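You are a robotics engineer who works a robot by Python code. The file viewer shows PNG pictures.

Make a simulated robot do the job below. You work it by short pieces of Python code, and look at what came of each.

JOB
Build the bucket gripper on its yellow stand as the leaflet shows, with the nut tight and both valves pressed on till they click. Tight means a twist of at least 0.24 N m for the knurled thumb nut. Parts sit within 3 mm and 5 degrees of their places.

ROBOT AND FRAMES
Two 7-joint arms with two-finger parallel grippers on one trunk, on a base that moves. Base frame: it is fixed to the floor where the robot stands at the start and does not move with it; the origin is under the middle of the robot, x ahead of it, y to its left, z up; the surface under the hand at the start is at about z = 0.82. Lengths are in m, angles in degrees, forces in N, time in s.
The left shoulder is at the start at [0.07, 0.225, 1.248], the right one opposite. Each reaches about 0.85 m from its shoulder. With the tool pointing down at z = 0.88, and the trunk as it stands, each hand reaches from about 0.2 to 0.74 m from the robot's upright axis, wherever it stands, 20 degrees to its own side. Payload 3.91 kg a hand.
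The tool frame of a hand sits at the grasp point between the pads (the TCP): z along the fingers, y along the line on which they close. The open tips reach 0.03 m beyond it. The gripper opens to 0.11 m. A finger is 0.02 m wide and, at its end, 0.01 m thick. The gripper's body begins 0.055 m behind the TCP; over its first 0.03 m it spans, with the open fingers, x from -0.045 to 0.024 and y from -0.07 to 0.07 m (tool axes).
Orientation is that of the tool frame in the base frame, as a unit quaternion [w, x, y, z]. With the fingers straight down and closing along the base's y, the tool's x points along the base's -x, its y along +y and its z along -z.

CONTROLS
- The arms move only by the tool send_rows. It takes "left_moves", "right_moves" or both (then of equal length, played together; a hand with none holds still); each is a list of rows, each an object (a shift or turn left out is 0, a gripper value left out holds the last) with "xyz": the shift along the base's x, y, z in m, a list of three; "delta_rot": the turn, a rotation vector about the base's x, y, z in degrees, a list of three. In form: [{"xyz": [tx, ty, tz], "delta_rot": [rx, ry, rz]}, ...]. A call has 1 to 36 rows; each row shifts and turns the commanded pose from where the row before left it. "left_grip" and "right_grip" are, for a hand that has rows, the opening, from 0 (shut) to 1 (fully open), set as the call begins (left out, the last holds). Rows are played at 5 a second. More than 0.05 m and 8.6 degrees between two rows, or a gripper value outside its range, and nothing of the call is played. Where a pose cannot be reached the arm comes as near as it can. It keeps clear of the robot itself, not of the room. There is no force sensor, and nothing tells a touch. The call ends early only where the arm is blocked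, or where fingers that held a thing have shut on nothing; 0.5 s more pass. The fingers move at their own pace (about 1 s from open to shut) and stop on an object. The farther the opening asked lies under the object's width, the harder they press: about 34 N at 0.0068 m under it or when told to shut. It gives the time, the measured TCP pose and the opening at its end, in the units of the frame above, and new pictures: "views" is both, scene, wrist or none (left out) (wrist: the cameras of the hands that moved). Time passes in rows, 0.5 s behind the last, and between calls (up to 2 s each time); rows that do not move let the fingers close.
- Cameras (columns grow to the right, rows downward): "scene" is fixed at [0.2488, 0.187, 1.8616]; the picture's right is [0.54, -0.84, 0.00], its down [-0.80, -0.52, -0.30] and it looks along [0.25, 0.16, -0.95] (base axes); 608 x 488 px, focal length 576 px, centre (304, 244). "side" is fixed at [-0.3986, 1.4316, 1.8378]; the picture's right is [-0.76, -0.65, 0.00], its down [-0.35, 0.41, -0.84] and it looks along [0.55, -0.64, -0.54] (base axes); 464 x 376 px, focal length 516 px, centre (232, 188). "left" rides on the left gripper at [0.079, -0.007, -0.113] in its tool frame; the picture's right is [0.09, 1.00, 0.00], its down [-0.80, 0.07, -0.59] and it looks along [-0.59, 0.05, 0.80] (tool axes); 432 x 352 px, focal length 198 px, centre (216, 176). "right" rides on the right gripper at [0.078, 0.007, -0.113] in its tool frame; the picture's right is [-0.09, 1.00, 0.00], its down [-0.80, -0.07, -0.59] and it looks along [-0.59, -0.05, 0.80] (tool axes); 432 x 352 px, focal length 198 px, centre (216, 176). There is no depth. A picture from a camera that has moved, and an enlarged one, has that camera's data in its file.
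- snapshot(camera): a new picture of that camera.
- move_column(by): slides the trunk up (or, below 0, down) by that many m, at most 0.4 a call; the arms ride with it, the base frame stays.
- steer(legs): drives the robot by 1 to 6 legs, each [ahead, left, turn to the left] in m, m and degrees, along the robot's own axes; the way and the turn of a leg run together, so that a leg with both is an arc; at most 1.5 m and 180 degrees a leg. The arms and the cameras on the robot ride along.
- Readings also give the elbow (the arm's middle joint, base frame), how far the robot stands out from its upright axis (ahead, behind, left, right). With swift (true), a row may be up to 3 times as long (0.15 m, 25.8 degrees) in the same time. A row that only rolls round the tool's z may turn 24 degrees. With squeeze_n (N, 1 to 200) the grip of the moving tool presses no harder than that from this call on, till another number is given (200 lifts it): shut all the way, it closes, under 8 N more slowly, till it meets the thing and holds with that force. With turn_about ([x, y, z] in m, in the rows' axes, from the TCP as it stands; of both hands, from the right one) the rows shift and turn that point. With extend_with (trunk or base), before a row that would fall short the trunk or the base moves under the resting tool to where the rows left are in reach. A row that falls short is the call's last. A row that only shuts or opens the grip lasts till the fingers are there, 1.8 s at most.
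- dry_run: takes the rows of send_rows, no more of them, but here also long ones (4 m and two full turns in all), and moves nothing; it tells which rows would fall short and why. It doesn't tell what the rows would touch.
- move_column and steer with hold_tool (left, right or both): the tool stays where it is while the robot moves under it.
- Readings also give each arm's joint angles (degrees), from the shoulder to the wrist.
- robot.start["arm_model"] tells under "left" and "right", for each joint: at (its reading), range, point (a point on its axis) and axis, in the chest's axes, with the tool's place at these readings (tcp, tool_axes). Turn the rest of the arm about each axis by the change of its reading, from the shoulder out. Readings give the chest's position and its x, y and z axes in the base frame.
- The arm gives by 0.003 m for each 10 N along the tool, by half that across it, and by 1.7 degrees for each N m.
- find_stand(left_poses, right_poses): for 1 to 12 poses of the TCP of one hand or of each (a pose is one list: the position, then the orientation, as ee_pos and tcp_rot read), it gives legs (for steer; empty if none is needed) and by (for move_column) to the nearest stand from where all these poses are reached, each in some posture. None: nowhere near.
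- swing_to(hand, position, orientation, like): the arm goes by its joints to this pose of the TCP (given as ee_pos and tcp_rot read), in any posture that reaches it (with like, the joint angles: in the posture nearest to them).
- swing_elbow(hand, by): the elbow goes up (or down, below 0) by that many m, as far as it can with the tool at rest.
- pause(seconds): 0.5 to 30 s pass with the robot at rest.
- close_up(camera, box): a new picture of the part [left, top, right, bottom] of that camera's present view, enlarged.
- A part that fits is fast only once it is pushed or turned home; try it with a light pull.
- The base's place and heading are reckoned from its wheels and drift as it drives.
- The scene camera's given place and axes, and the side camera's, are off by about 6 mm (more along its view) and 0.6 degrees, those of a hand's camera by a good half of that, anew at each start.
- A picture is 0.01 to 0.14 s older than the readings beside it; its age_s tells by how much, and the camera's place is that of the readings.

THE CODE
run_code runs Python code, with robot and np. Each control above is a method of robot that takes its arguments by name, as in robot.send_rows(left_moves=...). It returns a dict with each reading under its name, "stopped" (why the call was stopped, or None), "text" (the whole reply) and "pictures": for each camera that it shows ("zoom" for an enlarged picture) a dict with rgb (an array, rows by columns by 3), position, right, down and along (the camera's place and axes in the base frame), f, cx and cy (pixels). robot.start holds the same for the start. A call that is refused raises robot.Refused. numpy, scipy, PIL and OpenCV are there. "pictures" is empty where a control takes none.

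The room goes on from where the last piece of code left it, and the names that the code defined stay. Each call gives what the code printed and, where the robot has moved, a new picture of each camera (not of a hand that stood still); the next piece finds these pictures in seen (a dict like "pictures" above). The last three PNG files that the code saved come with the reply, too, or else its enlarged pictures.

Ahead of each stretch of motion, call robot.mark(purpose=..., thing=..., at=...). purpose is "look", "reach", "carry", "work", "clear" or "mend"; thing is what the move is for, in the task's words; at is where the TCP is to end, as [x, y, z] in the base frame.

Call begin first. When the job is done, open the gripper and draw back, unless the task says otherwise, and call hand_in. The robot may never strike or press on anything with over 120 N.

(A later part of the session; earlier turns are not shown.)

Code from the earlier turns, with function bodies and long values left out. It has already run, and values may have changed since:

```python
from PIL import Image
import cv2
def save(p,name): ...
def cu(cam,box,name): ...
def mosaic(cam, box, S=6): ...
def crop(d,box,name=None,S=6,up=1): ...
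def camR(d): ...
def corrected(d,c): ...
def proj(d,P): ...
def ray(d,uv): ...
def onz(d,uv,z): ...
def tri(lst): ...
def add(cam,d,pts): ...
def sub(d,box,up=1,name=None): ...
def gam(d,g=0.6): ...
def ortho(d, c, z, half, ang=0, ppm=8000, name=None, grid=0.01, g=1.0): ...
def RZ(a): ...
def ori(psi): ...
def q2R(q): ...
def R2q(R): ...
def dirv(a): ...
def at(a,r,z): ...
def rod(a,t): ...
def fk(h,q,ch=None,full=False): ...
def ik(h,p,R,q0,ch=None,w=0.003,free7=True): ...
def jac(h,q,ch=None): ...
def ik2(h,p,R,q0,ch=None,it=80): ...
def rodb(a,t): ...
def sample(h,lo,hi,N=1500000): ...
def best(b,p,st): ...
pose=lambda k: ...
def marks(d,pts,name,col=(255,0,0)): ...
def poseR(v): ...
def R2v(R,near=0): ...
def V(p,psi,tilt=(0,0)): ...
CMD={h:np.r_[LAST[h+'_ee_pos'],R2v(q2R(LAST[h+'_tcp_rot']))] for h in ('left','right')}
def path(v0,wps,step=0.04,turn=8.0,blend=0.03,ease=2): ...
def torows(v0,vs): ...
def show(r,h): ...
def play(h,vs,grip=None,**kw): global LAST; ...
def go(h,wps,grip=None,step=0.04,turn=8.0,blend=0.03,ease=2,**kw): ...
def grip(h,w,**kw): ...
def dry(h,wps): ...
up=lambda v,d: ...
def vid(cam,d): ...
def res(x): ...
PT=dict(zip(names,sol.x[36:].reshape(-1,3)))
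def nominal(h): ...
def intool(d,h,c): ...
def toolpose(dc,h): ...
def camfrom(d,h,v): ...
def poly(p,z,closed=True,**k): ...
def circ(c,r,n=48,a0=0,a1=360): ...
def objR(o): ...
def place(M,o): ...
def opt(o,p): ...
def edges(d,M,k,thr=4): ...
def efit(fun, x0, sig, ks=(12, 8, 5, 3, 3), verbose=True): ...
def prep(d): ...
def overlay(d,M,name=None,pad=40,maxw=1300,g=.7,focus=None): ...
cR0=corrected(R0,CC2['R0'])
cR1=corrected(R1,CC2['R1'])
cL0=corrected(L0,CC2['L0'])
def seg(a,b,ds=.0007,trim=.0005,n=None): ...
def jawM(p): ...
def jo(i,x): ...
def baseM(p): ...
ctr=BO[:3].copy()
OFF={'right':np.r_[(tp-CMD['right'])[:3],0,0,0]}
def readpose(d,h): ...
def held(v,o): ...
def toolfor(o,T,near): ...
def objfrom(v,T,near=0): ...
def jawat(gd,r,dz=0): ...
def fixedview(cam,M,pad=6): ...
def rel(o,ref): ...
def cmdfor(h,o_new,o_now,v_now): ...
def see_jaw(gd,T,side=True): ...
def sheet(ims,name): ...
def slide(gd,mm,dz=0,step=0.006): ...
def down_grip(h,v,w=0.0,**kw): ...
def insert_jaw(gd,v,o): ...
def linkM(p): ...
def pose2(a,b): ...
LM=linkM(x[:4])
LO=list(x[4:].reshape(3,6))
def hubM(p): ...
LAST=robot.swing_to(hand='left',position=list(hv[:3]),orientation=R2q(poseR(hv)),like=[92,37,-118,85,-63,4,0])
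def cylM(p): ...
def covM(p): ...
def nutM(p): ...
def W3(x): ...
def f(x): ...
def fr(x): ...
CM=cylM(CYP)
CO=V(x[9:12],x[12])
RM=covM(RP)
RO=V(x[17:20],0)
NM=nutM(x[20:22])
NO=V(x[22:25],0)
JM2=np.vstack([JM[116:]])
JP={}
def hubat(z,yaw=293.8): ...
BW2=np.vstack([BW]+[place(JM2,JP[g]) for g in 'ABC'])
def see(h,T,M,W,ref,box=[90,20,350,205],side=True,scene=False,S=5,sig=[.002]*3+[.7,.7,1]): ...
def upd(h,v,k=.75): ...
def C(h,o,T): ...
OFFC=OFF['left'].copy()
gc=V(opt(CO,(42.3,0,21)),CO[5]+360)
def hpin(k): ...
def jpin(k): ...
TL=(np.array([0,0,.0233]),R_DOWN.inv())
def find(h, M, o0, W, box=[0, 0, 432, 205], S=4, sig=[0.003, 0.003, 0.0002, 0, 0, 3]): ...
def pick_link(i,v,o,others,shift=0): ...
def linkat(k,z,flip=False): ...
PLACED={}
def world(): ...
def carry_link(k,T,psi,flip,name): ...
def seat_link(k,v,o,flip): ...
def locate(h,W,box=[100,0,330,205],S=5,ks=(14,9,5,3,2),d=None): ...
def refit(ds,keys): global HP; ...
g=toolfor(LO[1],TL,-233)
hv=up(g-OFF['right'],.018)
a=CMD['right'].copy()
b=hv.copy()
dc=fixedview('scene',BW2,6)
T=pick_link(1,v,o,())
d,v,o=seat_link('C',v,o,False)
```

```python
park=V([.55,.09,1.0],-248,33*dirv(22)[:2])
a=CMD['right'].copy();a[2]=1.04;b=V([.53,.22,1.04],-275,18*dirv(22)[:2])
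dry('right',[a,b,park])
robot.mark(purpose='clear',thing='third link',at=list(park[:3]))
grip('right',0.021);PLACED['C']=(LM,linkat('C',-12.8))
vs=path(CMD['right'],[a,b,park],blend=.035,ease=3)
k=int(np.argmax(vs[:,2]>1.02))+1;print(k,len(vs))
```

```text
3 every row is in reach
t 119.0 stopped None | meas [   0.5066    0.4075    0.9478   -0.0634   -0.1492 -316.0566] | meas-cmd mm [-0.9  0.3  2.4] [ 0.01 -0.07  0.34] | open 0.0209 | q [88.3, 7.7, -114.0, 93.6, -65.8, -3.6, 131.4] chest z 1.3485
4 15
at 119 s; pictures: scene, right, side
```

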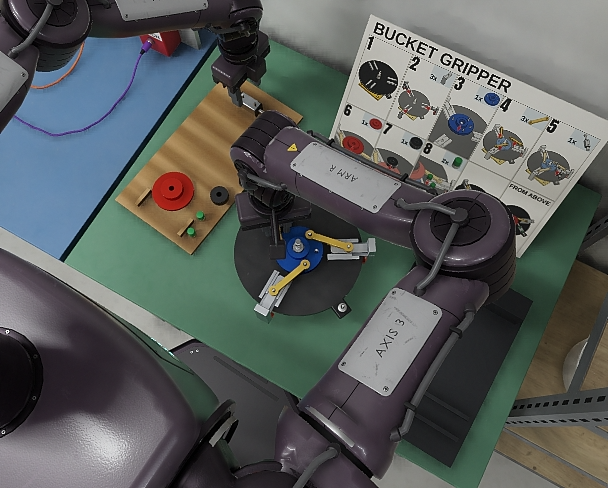

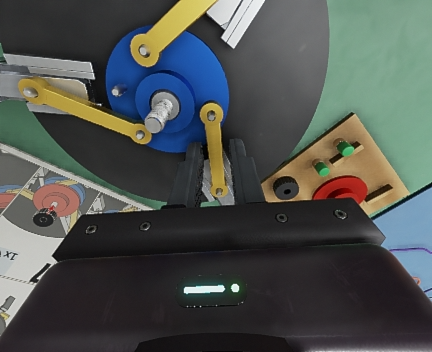

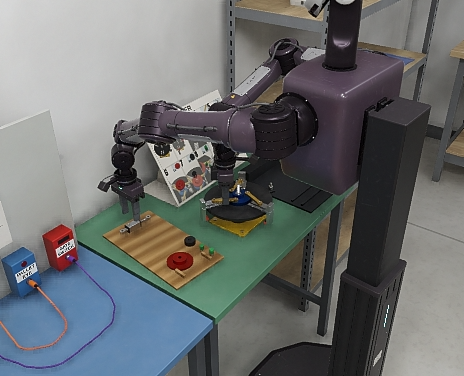

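```python
play('right',vs,grip=0.11)
dc=fixedview('scene',BW2,6);ds=fixedview('side',BW2,6);refit([dc,ds],'ABC')
for k in 'ABC':
    o=efit(lambda o:[(x,place(LM,o)) for x in (dc,ds)],linkat(k,-12.8),[.001]*3+[.5,.5,1],ks=(4,3,2));PLACED[k]=(LM,o);print(k,rel(o,linkat(k,0)))
dr,vr=locate('right',world(),[140,100,295,210],S=6)
overlay(dr,world()[::5],'b.png',maxw=1100)
d,v,o,n=find('left',CM,CO,np.vstack([place(RM,RO),place(NM,NO)]),box=[0,40,280,205],S=5)
```

```text
t 123.2 stopped None | meas [   0.5494    0.0902    0.9995   30.6511   12.2878 -247.8109] | meas-cmd mm [-0.6  0.2 -0.5] [ 0.05 -0.07  0.19] | open 0.1099 | q [99.7, 60.0, -125.9, 86.8, -59.3, 39.0, 5.7] chest z 1.3482
fit: used [(357, 420), (332, 420)] median px 0.25
hub moved [-0.05 -0.57  0.    0.05 -0.15  0.9 ] yaw 293.56219567056223 cyl pins apart 0.10477858226958714
fit: used [(241, 276)] median px 0.29
A [-84.37   0.02  -0.6    0.     0.    -0.08] pins apart 0.06842636518097653
fit: used [(245, 276)] median px 0.29
B [-85.47   0.01  -0.6    0.     0.     0.63] pins apart 0.06959730535944832
fit: used [(231, 276)] median px 0.21
C [-84.46  -0.36  -0.6    0.     0.    -0.09] pins apart 0.06903026625306358
fit: used [(260, 260), (238, 260)] median px 0.47
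A [ -0.16   0.08 -12.78   0.24   0.01   0.14]
fit: used [(259, 260), (243, 260)] median px 0.26
B [  0.05   0.2  -12.42  -0.14  -0.07  -0.01]
fit: used [(249, 260), (243, 260)] median px 0.44
C [ -0.43   0.11 -12.88  -0.15   0.26   0.16]
fit: used [(2434, 3264)] median px 0.48
tool [   0.5493    0.0899    1.0034   30.5428   12.1438 -247.8183] true-cmd [-0.74 -0.09  3.41] [-0.05 -0.22  0.18] true-read [-0.8  -0.92  2.77] [-0.11 -0.08 -0.04]
fit: used [(427, 690)] median px 0.25
tool [  0.7211   0.6183   0.911   -0.0368   0.2949 267.2268] true-cmd [ 0.62 -0.67  2.53] [-0.04  0.29  0.01] true-read [ 0.29 -1.46  3.1 ] [ 0.01  0.03 -0.19]
fit: used [(257, 260)] median px 0.24
>> part moved by [-0.07 -0.01  0.14  0.    0.   -0.01] edges seen 0.99
at 123 s; pictures: scene, right, side, b.png, a.png
```

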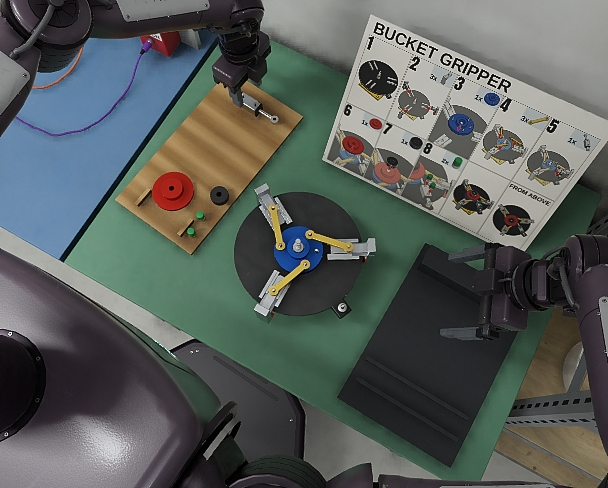

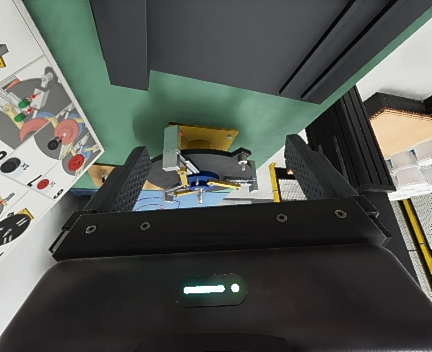

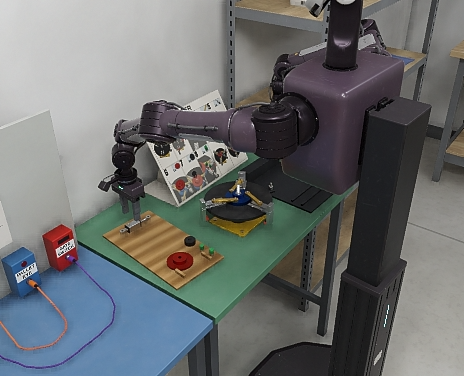

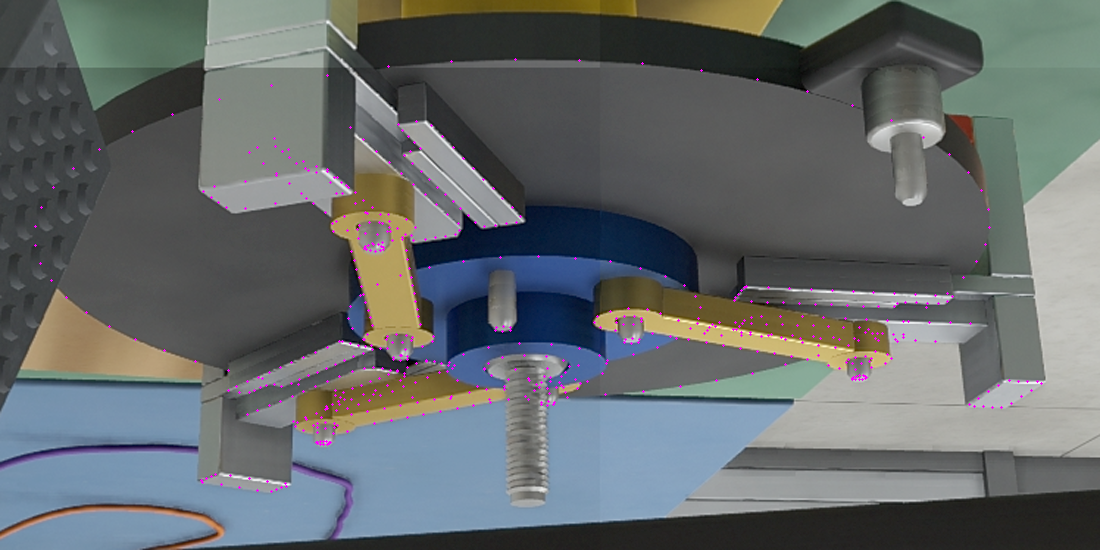

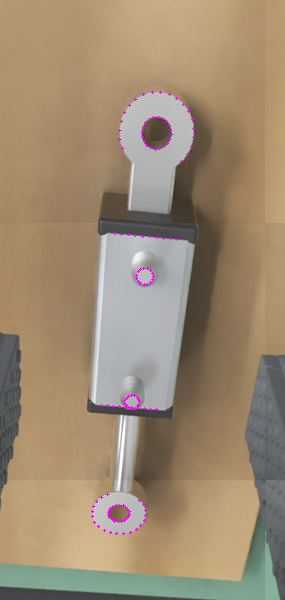

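```python
AMd=np.vstack([circ((0,0,0),1.8,40),circ((0,0,-12.7),7.2,40)])
AO=efit(lambda o:[(x,place(AMd[:40],o)) for x in (dc,ds,dr,cR1,cL0)],V(PT['anch'],0),[.001]*3+[0]*3,ks=(3,2));print(AO[:3]-PT['anch']);PT['anch']=AO[:3]
PLACED['anch']=(AMd[:40],AO)
upd('left',v,.6)
robot.mark(purpose='reach',thing='cylinder',at=list(gc[:3]))
go('left',[gc-OFF['left']],grip=0.038,step=.02,ease=1);grip('left',0.0)
d,v=locate('left',np.vstack([place(CM,CO),place(RM,RO),place(NM,NO)]),[0,40,280,205])
o=efit(lambda o:[(d,place(CM,o))],CO,[.002]*3+[.3,.3,1],ks=(10,6,3,2));print(rel(o,CO));T=held(v,o);print(T[0])
assert .017<LAST['left_opening']<.023
def cylat(z):
    a,b=PT['anch'],hpin('cyl');o=pose2(a,b);o[3:5]=0;o[:3]-=dirv(o[5])*.1052/2;o[2]=.9318+.008+z/1000;return o
OFFW=OFF['left'].copy();OFF['left']=OFFC.copy()
robot.mark(purpose='carry',thing='cylinder',at=list(toolfor(cylat(-12.7),T,56)[:3]))
tgt=toolfor(cylat(6),T,56)-OFF['left'];a=CMD['left'].copy();a[2]=.93;m=a+(tgt-a)*.33;m[2]=1.035;b=tgt.copy();b[2]=1.035
dry('left',[a,m,b,tgt])
vs=path(CMD['left'],[a,m,b,tgt],blend=.04,ease=2,turn=8.4);print(len(vs))
for w in vs[::3]:
    oo=objfrom(w,T);print(w[[0,1,2,5]],opt(oo,(113,0,-8)))
```

```text
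fit: used [(40, 40), (36, 40), (37, 40), (40, 40), (37, 40)] median px 0.45
[ 0.0001 -0.0002  0.0007]
t 124.5 stopped None | meas [  0.7225   0.6166   0.8615  -0.0878  -0.2406 266.7592] | meas-cmd mm [ 2.1 -2.1 -1.7] [-0.11 -0.06 -0.33] | open 0.0376 | q [76.9, 10.6, -127.9, 33.5, -53.7, 23.5, 32.5] chest z 1.3482
t 125.3 stopped None | meas [  0.7224   0.6169   0.8613  -0.0046  -0.162  266.7592] | meas-cmd mm [ 2.  -1.8 -1.9] [-0.03  0.01 -0.33] | open 0.0212 | q [76.8, 10.6, -127.9, 33.5, -53.7, 23.6, 32.5] chest z 1.3482
fit: used [(169, 690)] median px 0.63
tool [  0.7207   0.6159   0.8641  -0.1387  -0.1682 266.8422] true-cmd [ 0.29 -2.79  0.87] [-0.16  0.01 -0.25] true-read [-2.03 -1.48  0.95] [ 0.   -0.01  0.02]
fit: used [(163, 260)] median px 0.46
[ 0.08  0.07 -0.18  0.01  0.02 -0.42]
[0.0442 0.0001 0.0196]
5 every row is in reach
30
[  0.7204   0.6187   0.8762 267.0891] [0.7165 0.55   0.8482]
[  0.7032   0.5948   0.9521 252.3934] [0.682  0.5294 0.9241]
[  0.6744   0.5548   0.9896 227.7861] [0.6279 0.5042 0.9615]
[  0.6456   0.5148   1.0237 203.1789] [0.5822 0.4882 0.9957]
[  0.6168   0.4748   1.035  178.5717] [0.5481 0.4771 1.007 ]
[  0.588    0.4349   1.035  153.9645] [0.5264 0.4655 1.0071]
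[  0.5592   0.3949   1.035  129.3572] [0.516  0.4484 1.0072]
[  0.5304   0.3549   1.035  104.75  ] [0.5134 0.4216 1.0072]
[ 0.5016  0.3149  1.035  80.1428] [0.5138 0.3827 1.0072]
[ 0.4748  0.2777  1.0014 57.2207] [0.5124 0.3353 0.9735]
at 125 s; pictures: scene, left, side, 1116_zoom.png, 1117_zoom.png, 1118_zoom.png
```

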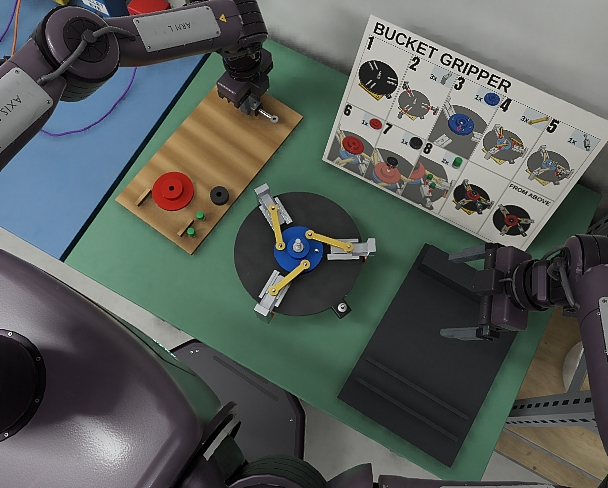

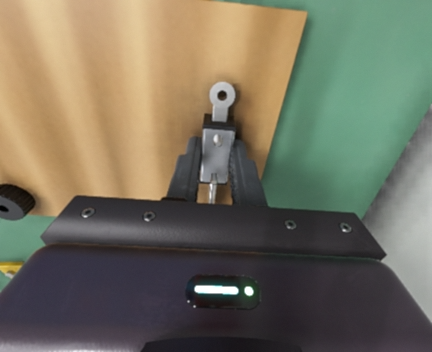

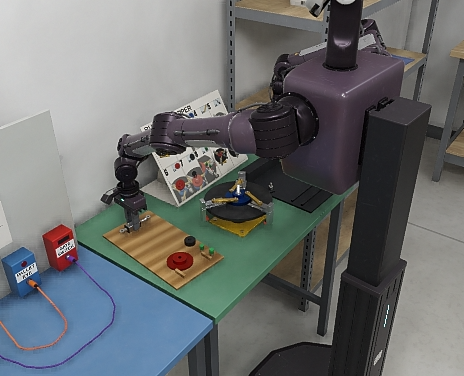

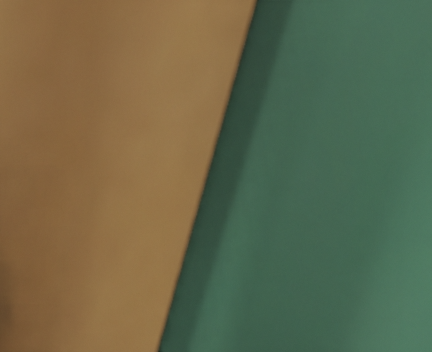

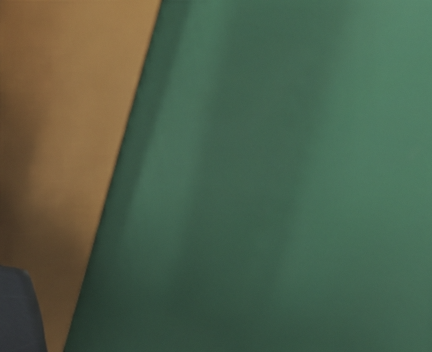

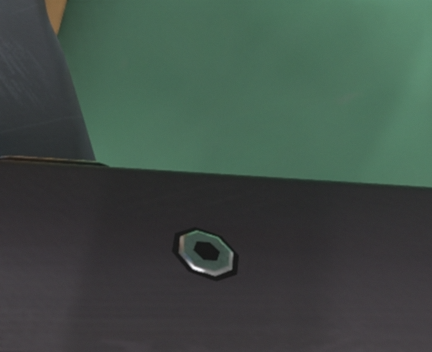

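```python
play('left',vs)
def rightview():
    d=prep(mosaic('right',[150,135,280,205],6))
    v=efit(lambda v:[(camfrom(d,'right',v),world())],vr,[.001]*3+[.05]*3,ks=(6,3,2),verbose=False)
    return camfrom(d,'right',v)
def see4(T,M,ref,sig=[.002]*3+[.5,.5,1],box=[90,10,350,205],scene=True,W=None,pad=130):
    W=world() if W is None else W
    d,v=locate('left',W,box)
    o=efit(lambda o:[(d,place(M,o))],objfrom(v,T,ref[5]),sig,ks=(8,5,3,2),verbose=False);print('>> wrist only',rel(o,ref))
    vs=[d,rightview(),fixedview('side',place(M,o),10)]+([fixedview('scene',place(M,o),8)] if scene else [])
    o=efit(lambda o:[(x,place(M,o)) for x in vs],o,sig,ks=(5,3,2));print('>> all cameras',rel(o,ref),'in tool',held(v,o)[0])
    ims=[overlay(x,place(M[::3],o),maxw=520,pad=p) for x,p in zip(vs,(pad,70,40,40))];ims[1]=ims[1][::-1,::-1]
    sheet(ims,'a.png');return vs,v,o
vs,v,o=see4(T,CM,cylat(0))
```

```text
t 132.7 stopped None | meas [ 0.4753  0.2782  0.9621  0.0921  0.3107 56.974 ] | meas-cmd mm [ 0.6  0.7 -0.2] [-0.06  0.22 -0.18] | open 0.0212 | q [96.9, -14.1, -120.5, 84.8, -58.3, 9.5, -113.0] chest z 1.3475
fit: used [(1052, 3304)] median px 0.71
tool [ 0.4742  0.2771  0.9653  0.0134  0.152  56.8361] true-cmd [-0.56 -0.42  3.03] [-0.14  0.06 -0.31] true-read [-0.75 -1.68  2.1 ] [-0.    0.03 -0.15]
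>> wrist only [ 0.97  0.26  5.93 -0.06  0.21  0.07]
fit: used [(167, 260), (206, 260), (224, 260), (137, 260)] median px 0.37
>> all cameras [ 1.09  0.29  5.76 -0.17  0.19 -0.03] in tool [0.0441 0.     0.0198]
at 133 s; pictures: scene, left, side, a.png
```

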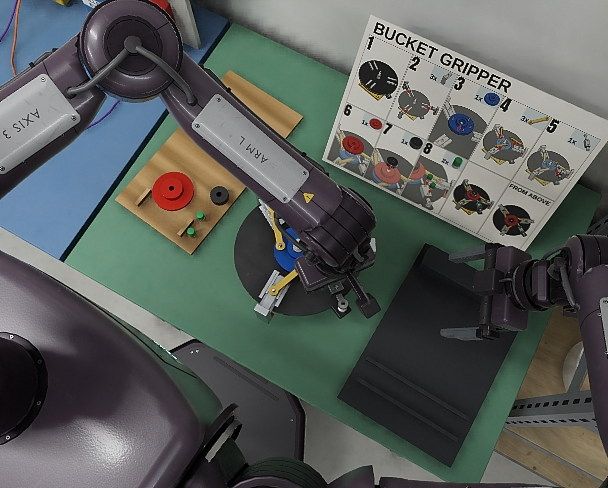

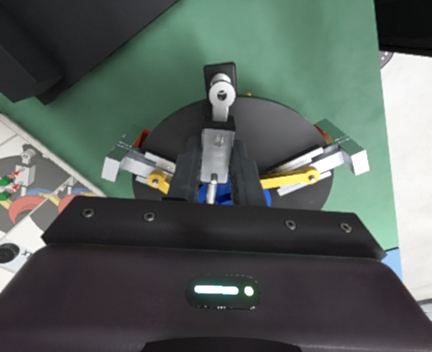

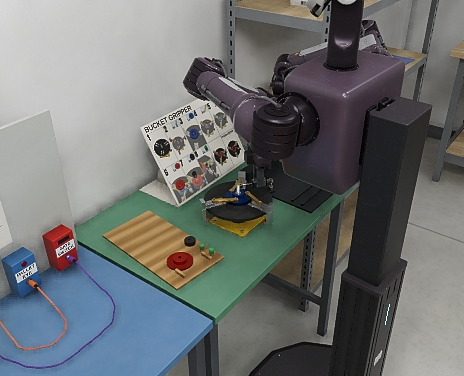

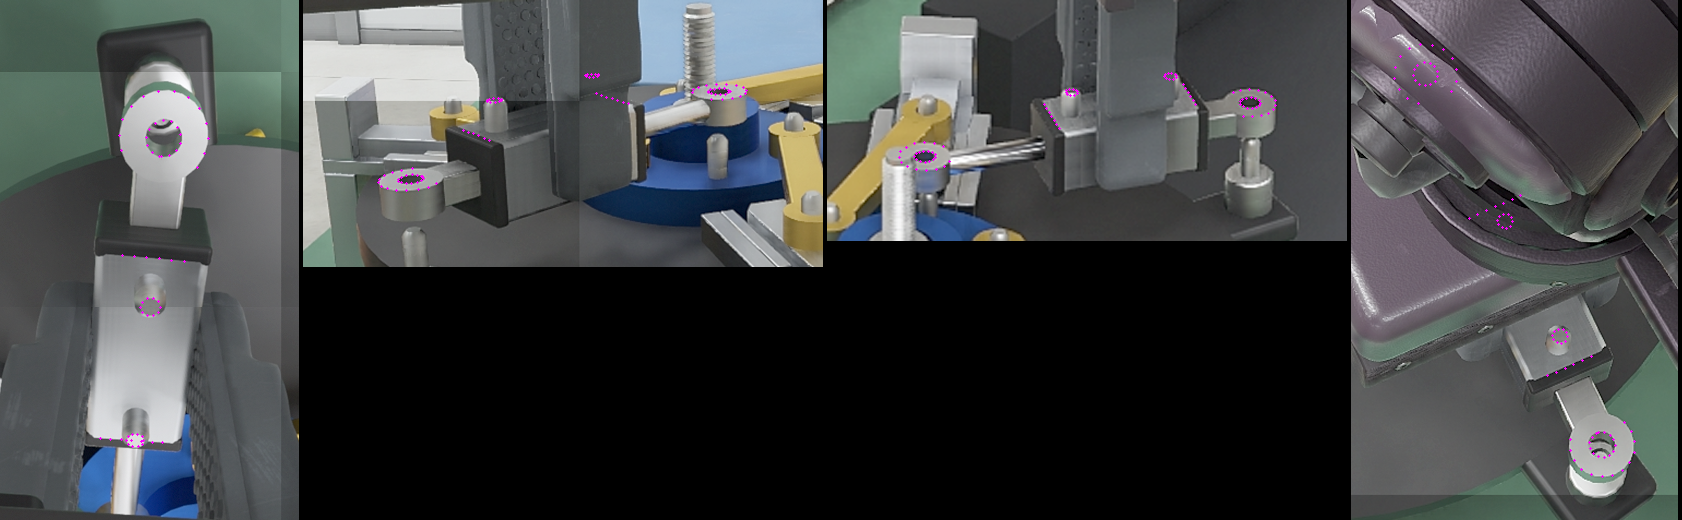

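```python
T=held(v,o);upd('left',v,.8)
go('left',[C('left',cylat(2.5),T),C('left',cylat(-3.5),T)],step=.004,blend=.002,ease=1)
vs,v,o=see4(T,CM,cylat(0),sig=[.002]*3+[1,1,1],scene=False);e=rel(o,cylat(0))
if e[2]<-2 and e[2]-105*np.radians(e[4])<-2:
    upd('left',v,.3)
    go('left',[C('left',cylat(-12.5),T)],step=.005,ease=1)
    vs,v,o=see4(T,CM,cylat(0),sig=[.002]*3+[1,1,1])
```

```text
t 133.9 stopped None | meas [ 0.4747  0.2775  0.9541 -0.063   0.357  56.8733] | meas-cmd mm [0.3 0.9 0.9] [-0.43  0.21 -0.3 ] | open 0.0212 | q [95.8, -14.7, -121.4, 83.7, -57.7, 9.1, -113.4] chest z 1.3475
fit: used [(1003, 3304)] median px 0.62
tool [ 0.4743  0.2764  0.9566 -0.1179  0.2438 56.813 ] true-cmd [-0.09 -0.16  3.44] [-0.48  0.1  -0.36] true-read [-0.69 -2.49  2.24] [ 0.    0.09 -0.2 ]
>> wrist only [ 0.48 -0.23 -2.75 -0.13  0.35  0.03]
fit: used [(170, 260), (207, 260), (229, 260)] median px 0.26
>> all cameras [ 0.55 -0.24 -2.95 -0.11  0.25 -0.  ] in tool [ 0.0441 -0.      0.0199]
t 134.9 stopped None | meas [ 0.4748  0.2765  0.9446  0.6589  0.2272 56.974 ] | meas-cmd mm [0.5 0.  0.6] [ 0.18  0.1  -0.22] | open 0.0212 | q [92.3, -14.5, -119.7, 81.2, -60.8, 6.7, -115.9] chest z 1.3474
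fit: used [(960, 3304)] median px 0.69
tool [ 0.4745  0.2761  0.9477  0.5814  0.2682 56.8101] true-cmd [ 0.21 -0.41  3.61] [ 0.1   0.14 -0.38] true-read [-1.07 -0.18  2.19] [-0.01  0.01 -0.18]
>> wrist only [  0.38  -0.48 -12.     0.19  -0.15   0.06]
fit: used [(158, 260), (177, 260), (229, 260), (133, 260)] median px 0.44
>> all cameras [  0.5   -0.42 -12.26   0.41  -0.28   0.05] in tool [ 0.0441 -0.      0.0199]
at 135 s; pictures: scene, left, side, a.png
```

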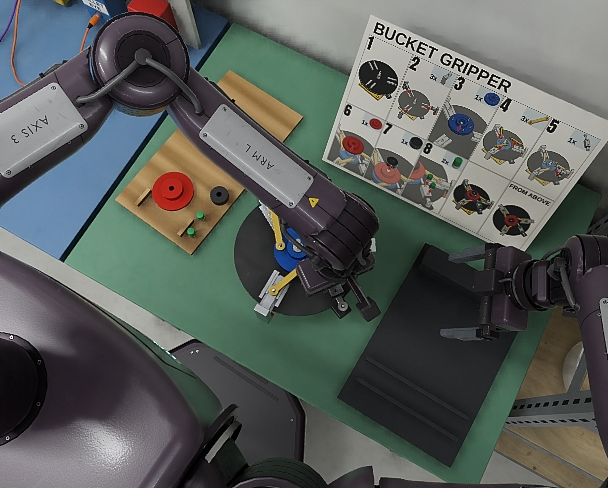

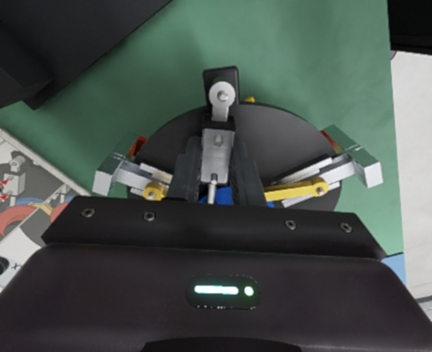

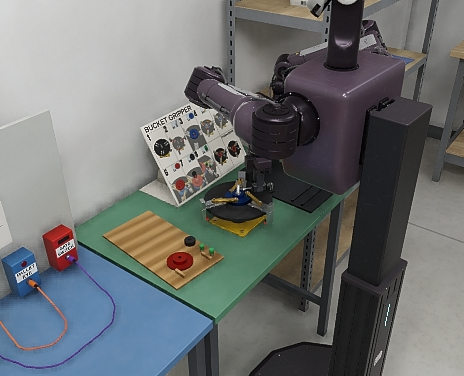

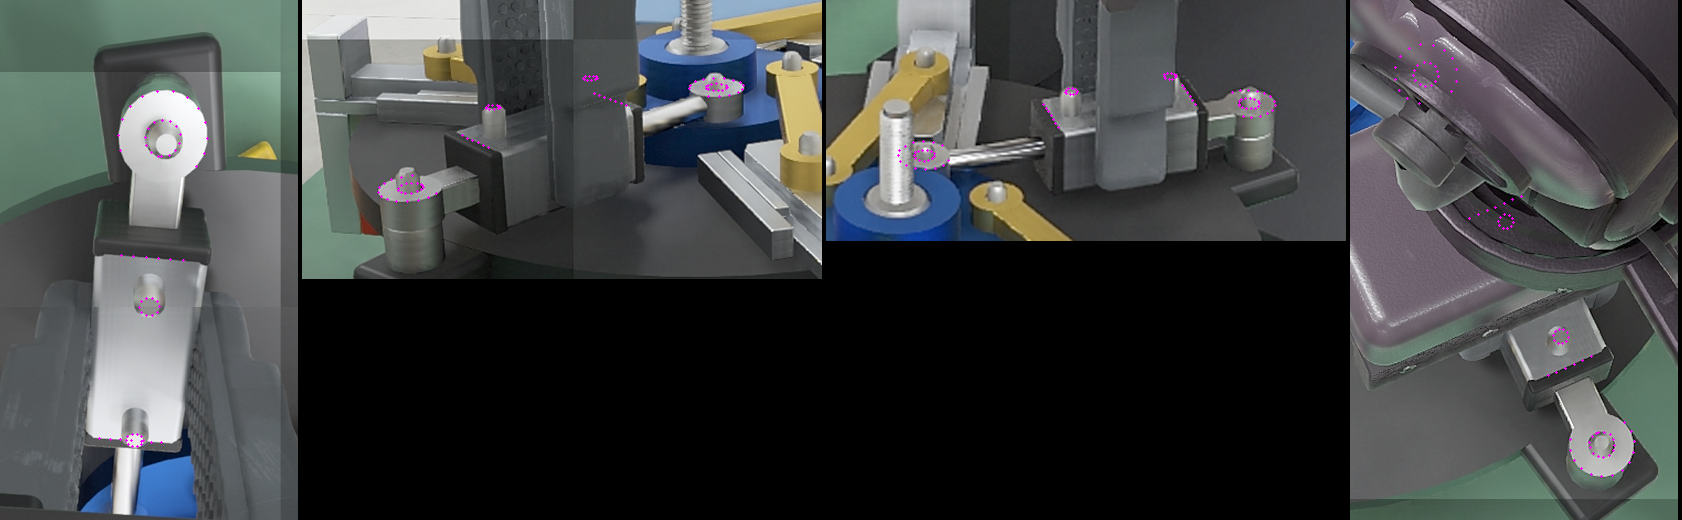

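```python
robot.mark(purpose='clear',thing='cylinder',at=list(CMD['left'][:3]+[0,0,.07]))
grip('left',0.034);PLACED['cyl']=(CM,cylat(-12.6))
OFFV=OFF['left'].copy();OFF['left']=np.r_[.0005,-.0012,.002,0,0,-.2]
gr=V(RO[:3]+[0,0,.0205],170)
robot.mark(purpose='reach',thing='red cover',at=list(gr[:3]))
hv=up(gr-OFF['left'],.025);a=CMD['left'].copy();a[2]=1.035;b=hv.copy();b[2]=1.0
go('left',[a,b,hv],grip=0.058,blend=0.035,ease=3)
d,v,o,n=find('left',RM,RO,np.vstack([place(NM,NO),world()]),sig=[.003,.003,.0002,0,0,0])
```

```text
t 135.9 stopped None | meas [ 0.4748  0.2777  0.9428  0.7588  0.2847 57.3856] | meas-cmd mm [ 0.5  1.2 -1.2] [0.28 0.15 0.19] | open 0.0338 | q [92.2, -14.4, -119.8, 81.2, -60.8, 6.7, -115.6] chest z 1.3474
t 141.3 stopped None | meas [  0.4867   0.6407   0.8909   0.1043  -0.1241 170.13  ] | meas-cmd mm [0.5 1.8 0. ] [ 0.1  -0.12 -0.07] | open 0.0581 | q [83.7, 52.8, -121.7, 107.5, -55.4, -14.4, -48.1] chest z 1.3459
fit: used [(360, 3994)] median px 0.27
tool [  0.4871   0.6391   0.8927   0.2105  -0.1949 170.0061] true-cmd [0.9  0.22 1.81] [ 0.21 -0.19 -0.19] true-read [ 0.26 -3.41  2.22] [-0.01 -0.01 -0.3 ]
fit: used [(228, 290)] median px 0.25
>> part moved by [ 0.04 -0.02  0.12  0.    0.    0.  ] edges seen 0.79
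at 141 s; pictures: scene, left, side, a.png
```

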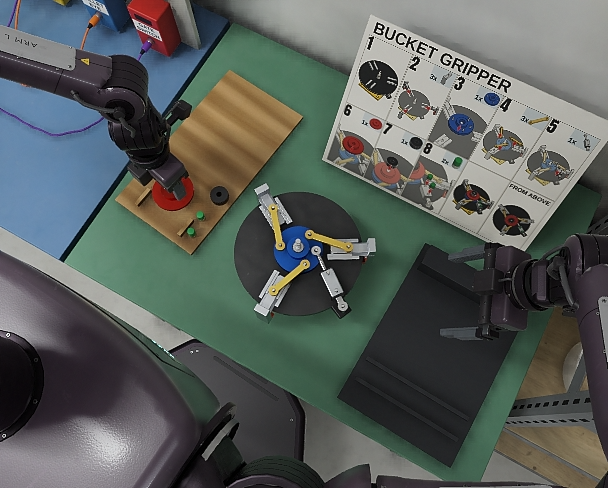

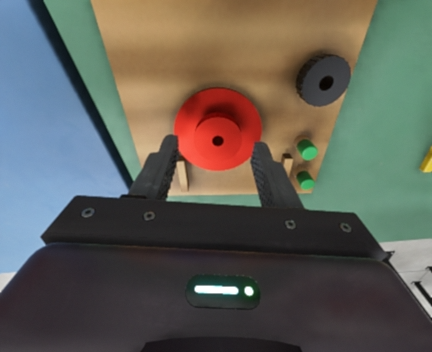

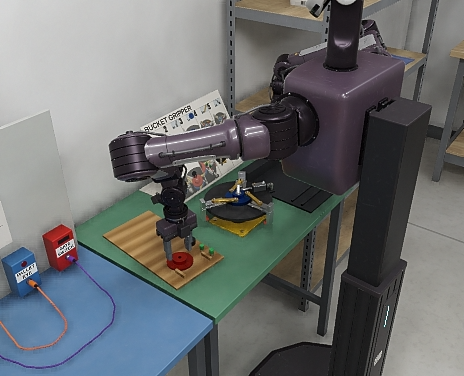

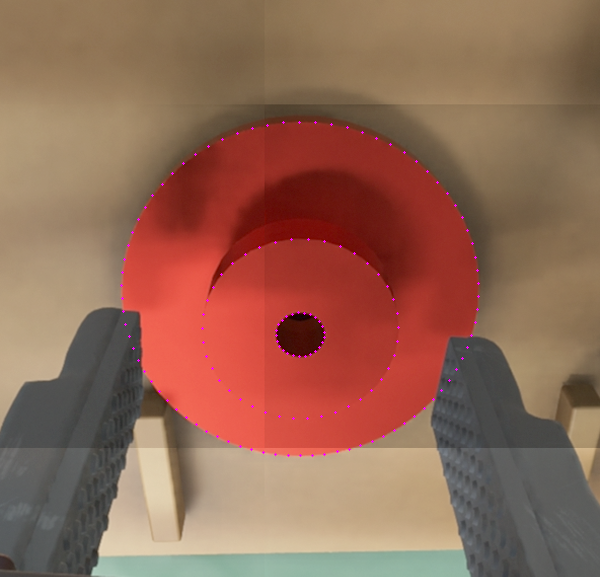

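```python
dL=d
dc=fixedview('scene',BW2,8);ds=fixedview('side',BW2,8);dr=rightview();refit([dc,ds],'ABC')
oc=efit(lambda o:[(x,place(CM,o)) for x in (dc,ds,dr)],cylat(-12.6),[.001]*3+[1,1,1],ks=(4,3,2));PLACED['cyl']=(CM,oc);print('cyl',rel(oc,cylat(0)))
xs=efit(lambda x:[(c,place(circ((0,0,0),x[3],60),V(x[:3],0))) for c in (dc,ds,dr,cR0,cR1)],np.r_[PT['stud'],4],[.001]*3+[.5],ks=(3,2));print('stud',xs,xs[:3]-ctr);STUD=xs[:3]
ov=overlay(dc,world()[::4],maxw=800)
dv=fixedview('side',np.c_[np.array([PT['v1'],PT['v2'],NO[:3]]),np.zeros((3,3))],12)
def valM(r=7.5,zg=-14,zb=-23): return np.vstack([circ((0,0,0),r-1.5,24),circ((0,0,-1.5),r,24),circ((0,0,zg),r,24),circ((0,0,zb),r,24)])
VW=np.vstack([place(valM(),V(PT[k],0)) for k in ('v1','v2')]+[place(circ((0,0,-16),17,40),NO)])
sheet([ov,overlay(dv,VW,maxw=600),overlay(dL,VW,maxw=700)],'a.png')
```

```text
fit: used [(349, 420), (332, 420)] median px 0.25
hub moved [-0.34  0.15  0.    0.04 -0.15  0.21] yaw 293.7719536626283 cyl pins apart 0.10529347980916803
fit: used [(243, 276)] median px 0.27
A [-84.37   0.03  -0.6    0.     0.    -0.09] pins apart 0.06843730794133569
fit: used [(247, 276)] median px 0.36
B [-85.45   0.01  -0.6    0.     0.     0.71] pins apart 0.0700434412563574
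fit: used [(227, 276)] median px 0.16
C [-84.48  -0.36  -0.6    0.     0.    -0.11] pins apart 0.06888779810929134
fit: used [(260, 260), (232, 260), (202, 260)] median px 0.29
cyl [  0.34  -0.21 -12.37   0.07   0.07   0.27]
fit: used [(60, 60), (60, 60), (33, 60), (40, 60), (59, 60)] median px 0.31
stud [0.4954 0.3556 0.9643 4.043 ] [-0.0001  0.0001  0.0571]
at 141 s; pictures: a.png
```

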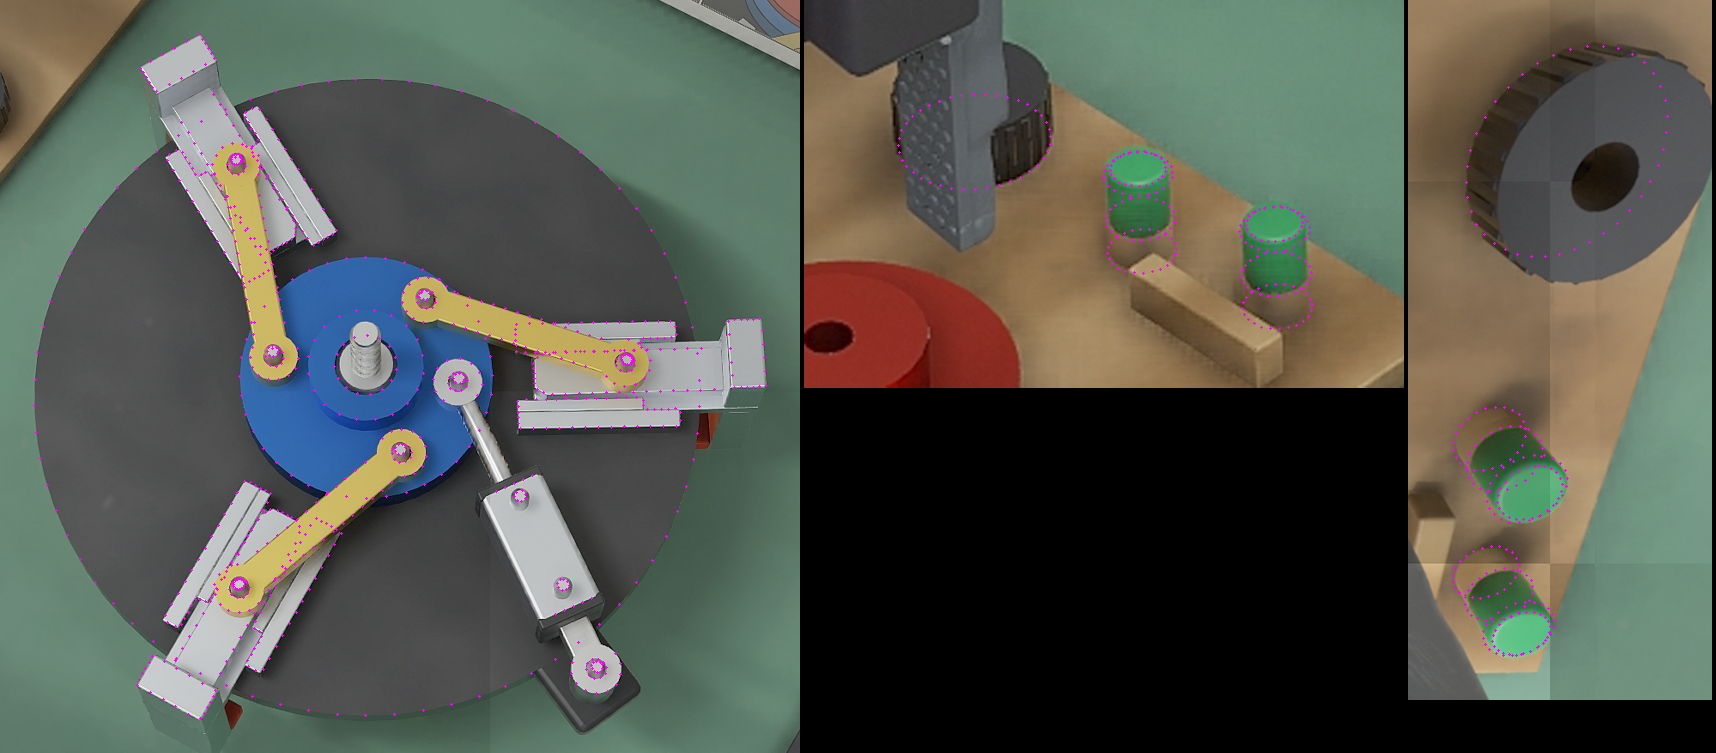

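```python
upd('left',v,.5)
go('left',[gr-OFF['left']],step=.013,ease=1);grip('left',0.0)
d,v=locate('left',np.vstack([place(RM,RO),place(NM,NO)]),[140,40,432,205])
RO[5]=170
o=efit(lambda o:[(d,place(RM,o))],RO,[.002]*3+[.1,.1,0],ks=(10,6,3,2));print(rel(o,RO));T=held(v,o);print(T[0])
assert .039<LAST['left_opening']<.043
def covat(z,psi=285): return V([STUD[0],STUD[1],STUD[2]+.018+z/1000],psi)
OFFW=OFF['left'].copy();OFF['left']=np.r_[-.0007,-.0009,.0034,.15,.05,-.25]
robot.mark(purpose='carry',thing='red cover',at=list(toolfor(covat(-32),T,285)[:3]))
tgt=toolfor(covat(6),T,285)-OFF['left'];b=up(tgt,.035);a=CMD['left'].copy();a[2]=1.01
go('left',[a,b,tgt],blend=0.035,ease=3)
vs,v,o=see4(T,RM,covat(0),sig=[.002]*3+[.3,.3,0],pad=60)
```

```text
t 142.2 stopped None | meas [  0.4873   0.641    0.8655   0.1142  -0.0099 170.13  ] | meas-cmd mm [ 1.3  2.8 -0.5] [ 0.22 -0.11 -0.07] | open 0.0581 | q [80.4, 50.7, -122.2, 103.9, -52.2, -15.1, -49.6] chest z 1.3459
t 143.6 stopped None | meas [  0.4877   0.6414   0.8652  -0.3426   0.0296 170.13  ] | meas-cmd mm [ 1.7  3.2 -0.8] [-0.24 -0.07 -0.07] | open 0.0413 | q [80.3, 51.0, -122.1, 103.7, -51.9, -14.7, -50.1] chest z 1.3459
fit: used [(300, 430)] median px 0.55
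tool [  0.4874   0.6376   0.8669  -0.2667  -0.0536 170.2751] true-cmd [ 1.46 -0.59  0.96] [-0.16 -0.15  0.08] true-read [ 0.65 -3.59 -0.65] [0.01 0.02 0.  ]
fit: used [(229, 290)] median px 0.25
[ 0.12 -0.01 -0.27 -0.01  0.1   0.  ]
[-0.0009 -0.0001  0.0198]
t 148.8 stopped None | meas [  0.4972   0.357    1.0041   0.022   -0.1605 285.596 ] | meas-cmd mm [ 1.4 -0.3 -0.6] [0.1  0.14 0.07] | open 0.0413 | q [96.1, 5.1, -110.9, 97.8, -68.9, 2.9, 108.0] chest z 1.3473
fit: used [(1686, 3564)] median px 0.54
tool [  0.4962   0.3576   1.0081   0.099   -0.0974 285.4893] true-cmd [0.41 0.26 3.44] [ 0.18  0.21 -0.04] true-read [ 0.12 -0.05  3.09] [ 0.16  0.01 -0.09]
>> wrist only [-0.88  1.32  6.22 -0.13  0.26  0.21]
fit: used [(219, 290), (0, 290), (198, 290), (98, 290)] median px 0.45
>> all cameras [-1.01  1.34  6.52 -0.19  0.35  0.21] in tool [-0.0008 -0.      0.0193]
at 149 s; pictures: scene, left, side
```

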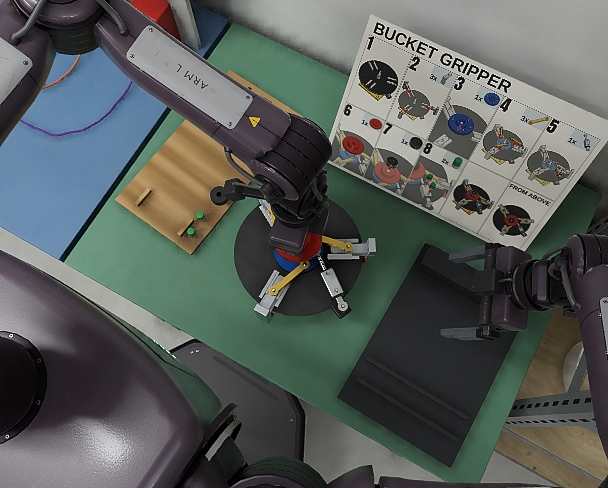

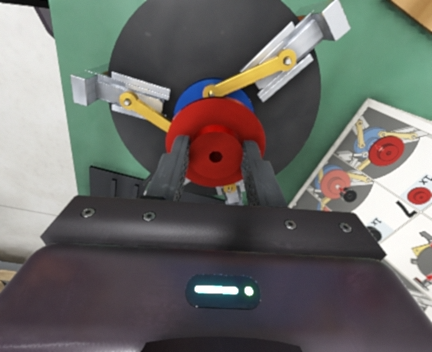

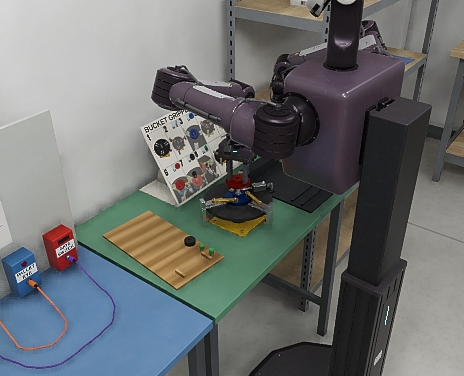

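```python
T=held(v,o);upd('left',v,.75)
go('left',[C('left',covat(2.5),T),C('left',covat(-3.5),T)],step=.004,blend=.002,ease=1)
vs,v,o=see4(T,RM,covat(0),sig=[.002]*3+[.3,.3,0],pad=60,scene=False);e=rel(o,covat(0))
if e[2]<-2:
    upd('left',v,.4)
    go('left',[C('left',covat(-31.5),T)],step=.008,ease=1)
    vs,v,o=see4(T,RM,covat(0),sig=[.002]*3+[.3,.3,0],pad=60)
```

```text
t 149.8 stopped None | meas [  0.4967   0.3579   0.9957  -0.3687  -0.2956 285.5267] | meas-cmd mm [1.8 1.5 1. ] [-0.01  0.25  0.16] | open 0.0413 | q [95.0, 5.0, -111.6, 97.3, -67.9, 1.7, 107.7] chest z 1.3473
fit: used [(1628, 3564)] median px 0.54
tool [  0.4956   0.3567   0.9988  -0.2726  -0.2451 285.4621] true-cmd [0.7  0.3  4.13] [0.08 0.3  0.1 ] true-read [-0.59 -0.65  1.58] [ 0.18  0.03 -0.07]
>> wrist only [-0.04  0.58 -3.06 -0.09 -0.09  0.19]
fit: used [(219, 290), (51, 290), (195, 290)] median px 0.25
>> all cameras [-0.13  0.57 -2.85 -0.08 -0.12  0.19] in tool [-0.0008 -0.0001  0.0194]
t 151.2 stopped None | meas [  0.4953   0.3566   0.966    0.0156  -0.7335 285.1143] | meas-cmd mm [ 0.6  0.3 -0.4] [ 0.34 -0.14 -0.18] | open 0.0413 | q [91.9, 3.5, -114.0, 94.6, -65.9, -0.9, 106.1] chest z 1.3474
fit: used [(1365, 3564)] median px 0.51
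tool [  0.4949   0.3564   0.9699   0.1616  -0.546  285.0069] true-cmd [0.15 0.09 3.46] [ 0.48  0.05 -0.28] true-read [-0.55  0.64  2.34] [ 0.24  0.1  -0.17]
>> wrist only [ -0.03  -0.13 -32.02   0.34   0.25  -0.27]
fit: used [(203, 290), (227, 290), (206, 290), (92, 290)] median px 0.29
>> all cameras [ -0.1   -0.13 -31.91   0.36   0.23  -0.27] in tool [-0.0008 -0.0001  0.0195]
at 151 s; pictures: scene, left, side
```

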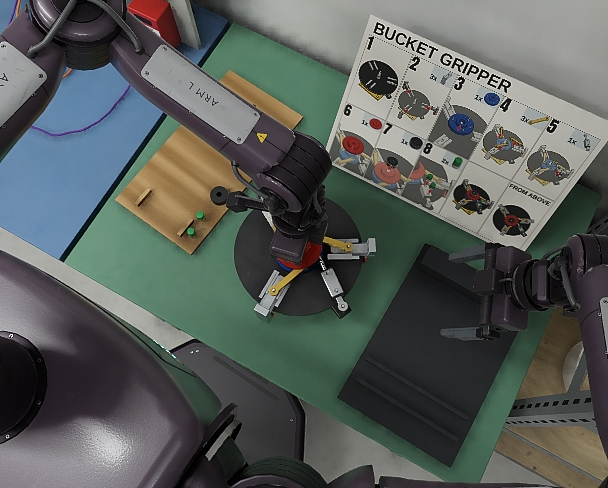

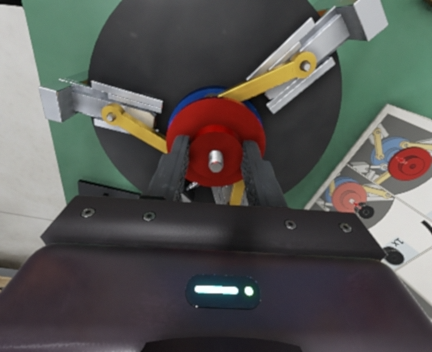

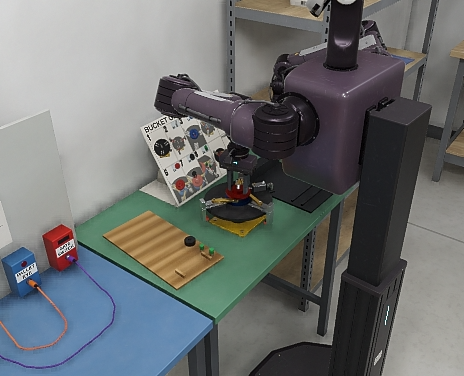

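```python
robot.mark(purpose='clear',thing='red cover',at=list(CMD['left'][:3]+[0,0,.05]))
grip('left',0.054);PLACED['cov']=(RM,covat(-32))
OFFC=OFF['left'].copy();OFF['left']=np.r_[.0008,-.0005,.0018,.05,-.05,-.15]
NO[5]=310;gn=V(NO[:3]+[0,0,.017],310)
robot.mark(purpose='reach',thing='thumb nut',at=list(gn[:3]))
hv=up(gn-OFF['left'],.025);a=CMD['left'].copy();a[2]=1.025;b=hv.copy();b[2]=1.0
go('left',[a,b,hv],blend=0.03,ease=3)
VM=np.vstack([circ((0,0,-.3),6.2,40)])
d,v,o,n=find('left',NM,NO,None,box=[130,50,310,205],S=5,sig=[.003,.003,.0002,0,0,0])
dc=fixedview('scene',place(RM,covat(-32)),8);ds=fixedview('side',place(RM,covat(-32)),8);dr=rightview()
ocv=efit(lambda o:[(x,place(RM,o)) for x in (dc,ds,dr)],covat(-32),[.001]*3+[1,1,0],ks=(4,3,2));print('cover',ocv,rel(ocv,covat(0)));PLACED['cov']=(RM,ocv)
Image.fromarray(cv2.resize(gam(dr,.8)['rgb'][::-1,::-1],None,fx=2,fy=2,interpolation=cv2.INTER_CUBIC)).save('b.png')
```

```text
t 151.9 stopped None | meas [  0.4944   0.3562   0.9662   0.0852  -0.6426 285.1143] | meas-cmd mm [-0.3 -0.1 -0.2] [ 0.41 -0.05 -0.18] | open 0.0544 | q [91.8, 3.4, -114.0, 94.6, -66.0, -0.8, 106.1] chest z 1.3473
t 154.7 stopped None | meas [  0.5243   0.5568   0.8862   0.       0.     310.2016] | meas-cmd mm [-0.5  1.6  0.4] [ 0.05 -0.05  0.05] | open 0.0543 | q [85.2, 34.0, -122.9, 98.4, -55.0, -9.0, 103.2] chest z 1.3491
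fit: used [(117, 140)] median px 0.48
tool [  0.5255   0.5553   0.8881  -0.1055   0.0688 310.2053] true-cmd [0.64 0.09 2.38] [-0.06  0.02  0.06] true-read [-0.23 -0.71  1.2 ] [-0. -0. -0.]
fit: used [(117, 140)] median px 0.51
>> part moved by [ 0.01  0.   -0.    0.    0.    0.  ] edges seen 0.84
fit: used [(238, 290), (236, 290), (259, 290)] median px 0.27
cover [  0.495    0.3556   0.9502  -0.0501   0.0345 285.    ] [ -0.14  -0.38 -32.03  -0.05  -0.04   0.  ]
at 155 s; pictures: scene, left, side, a.png, b.png
```

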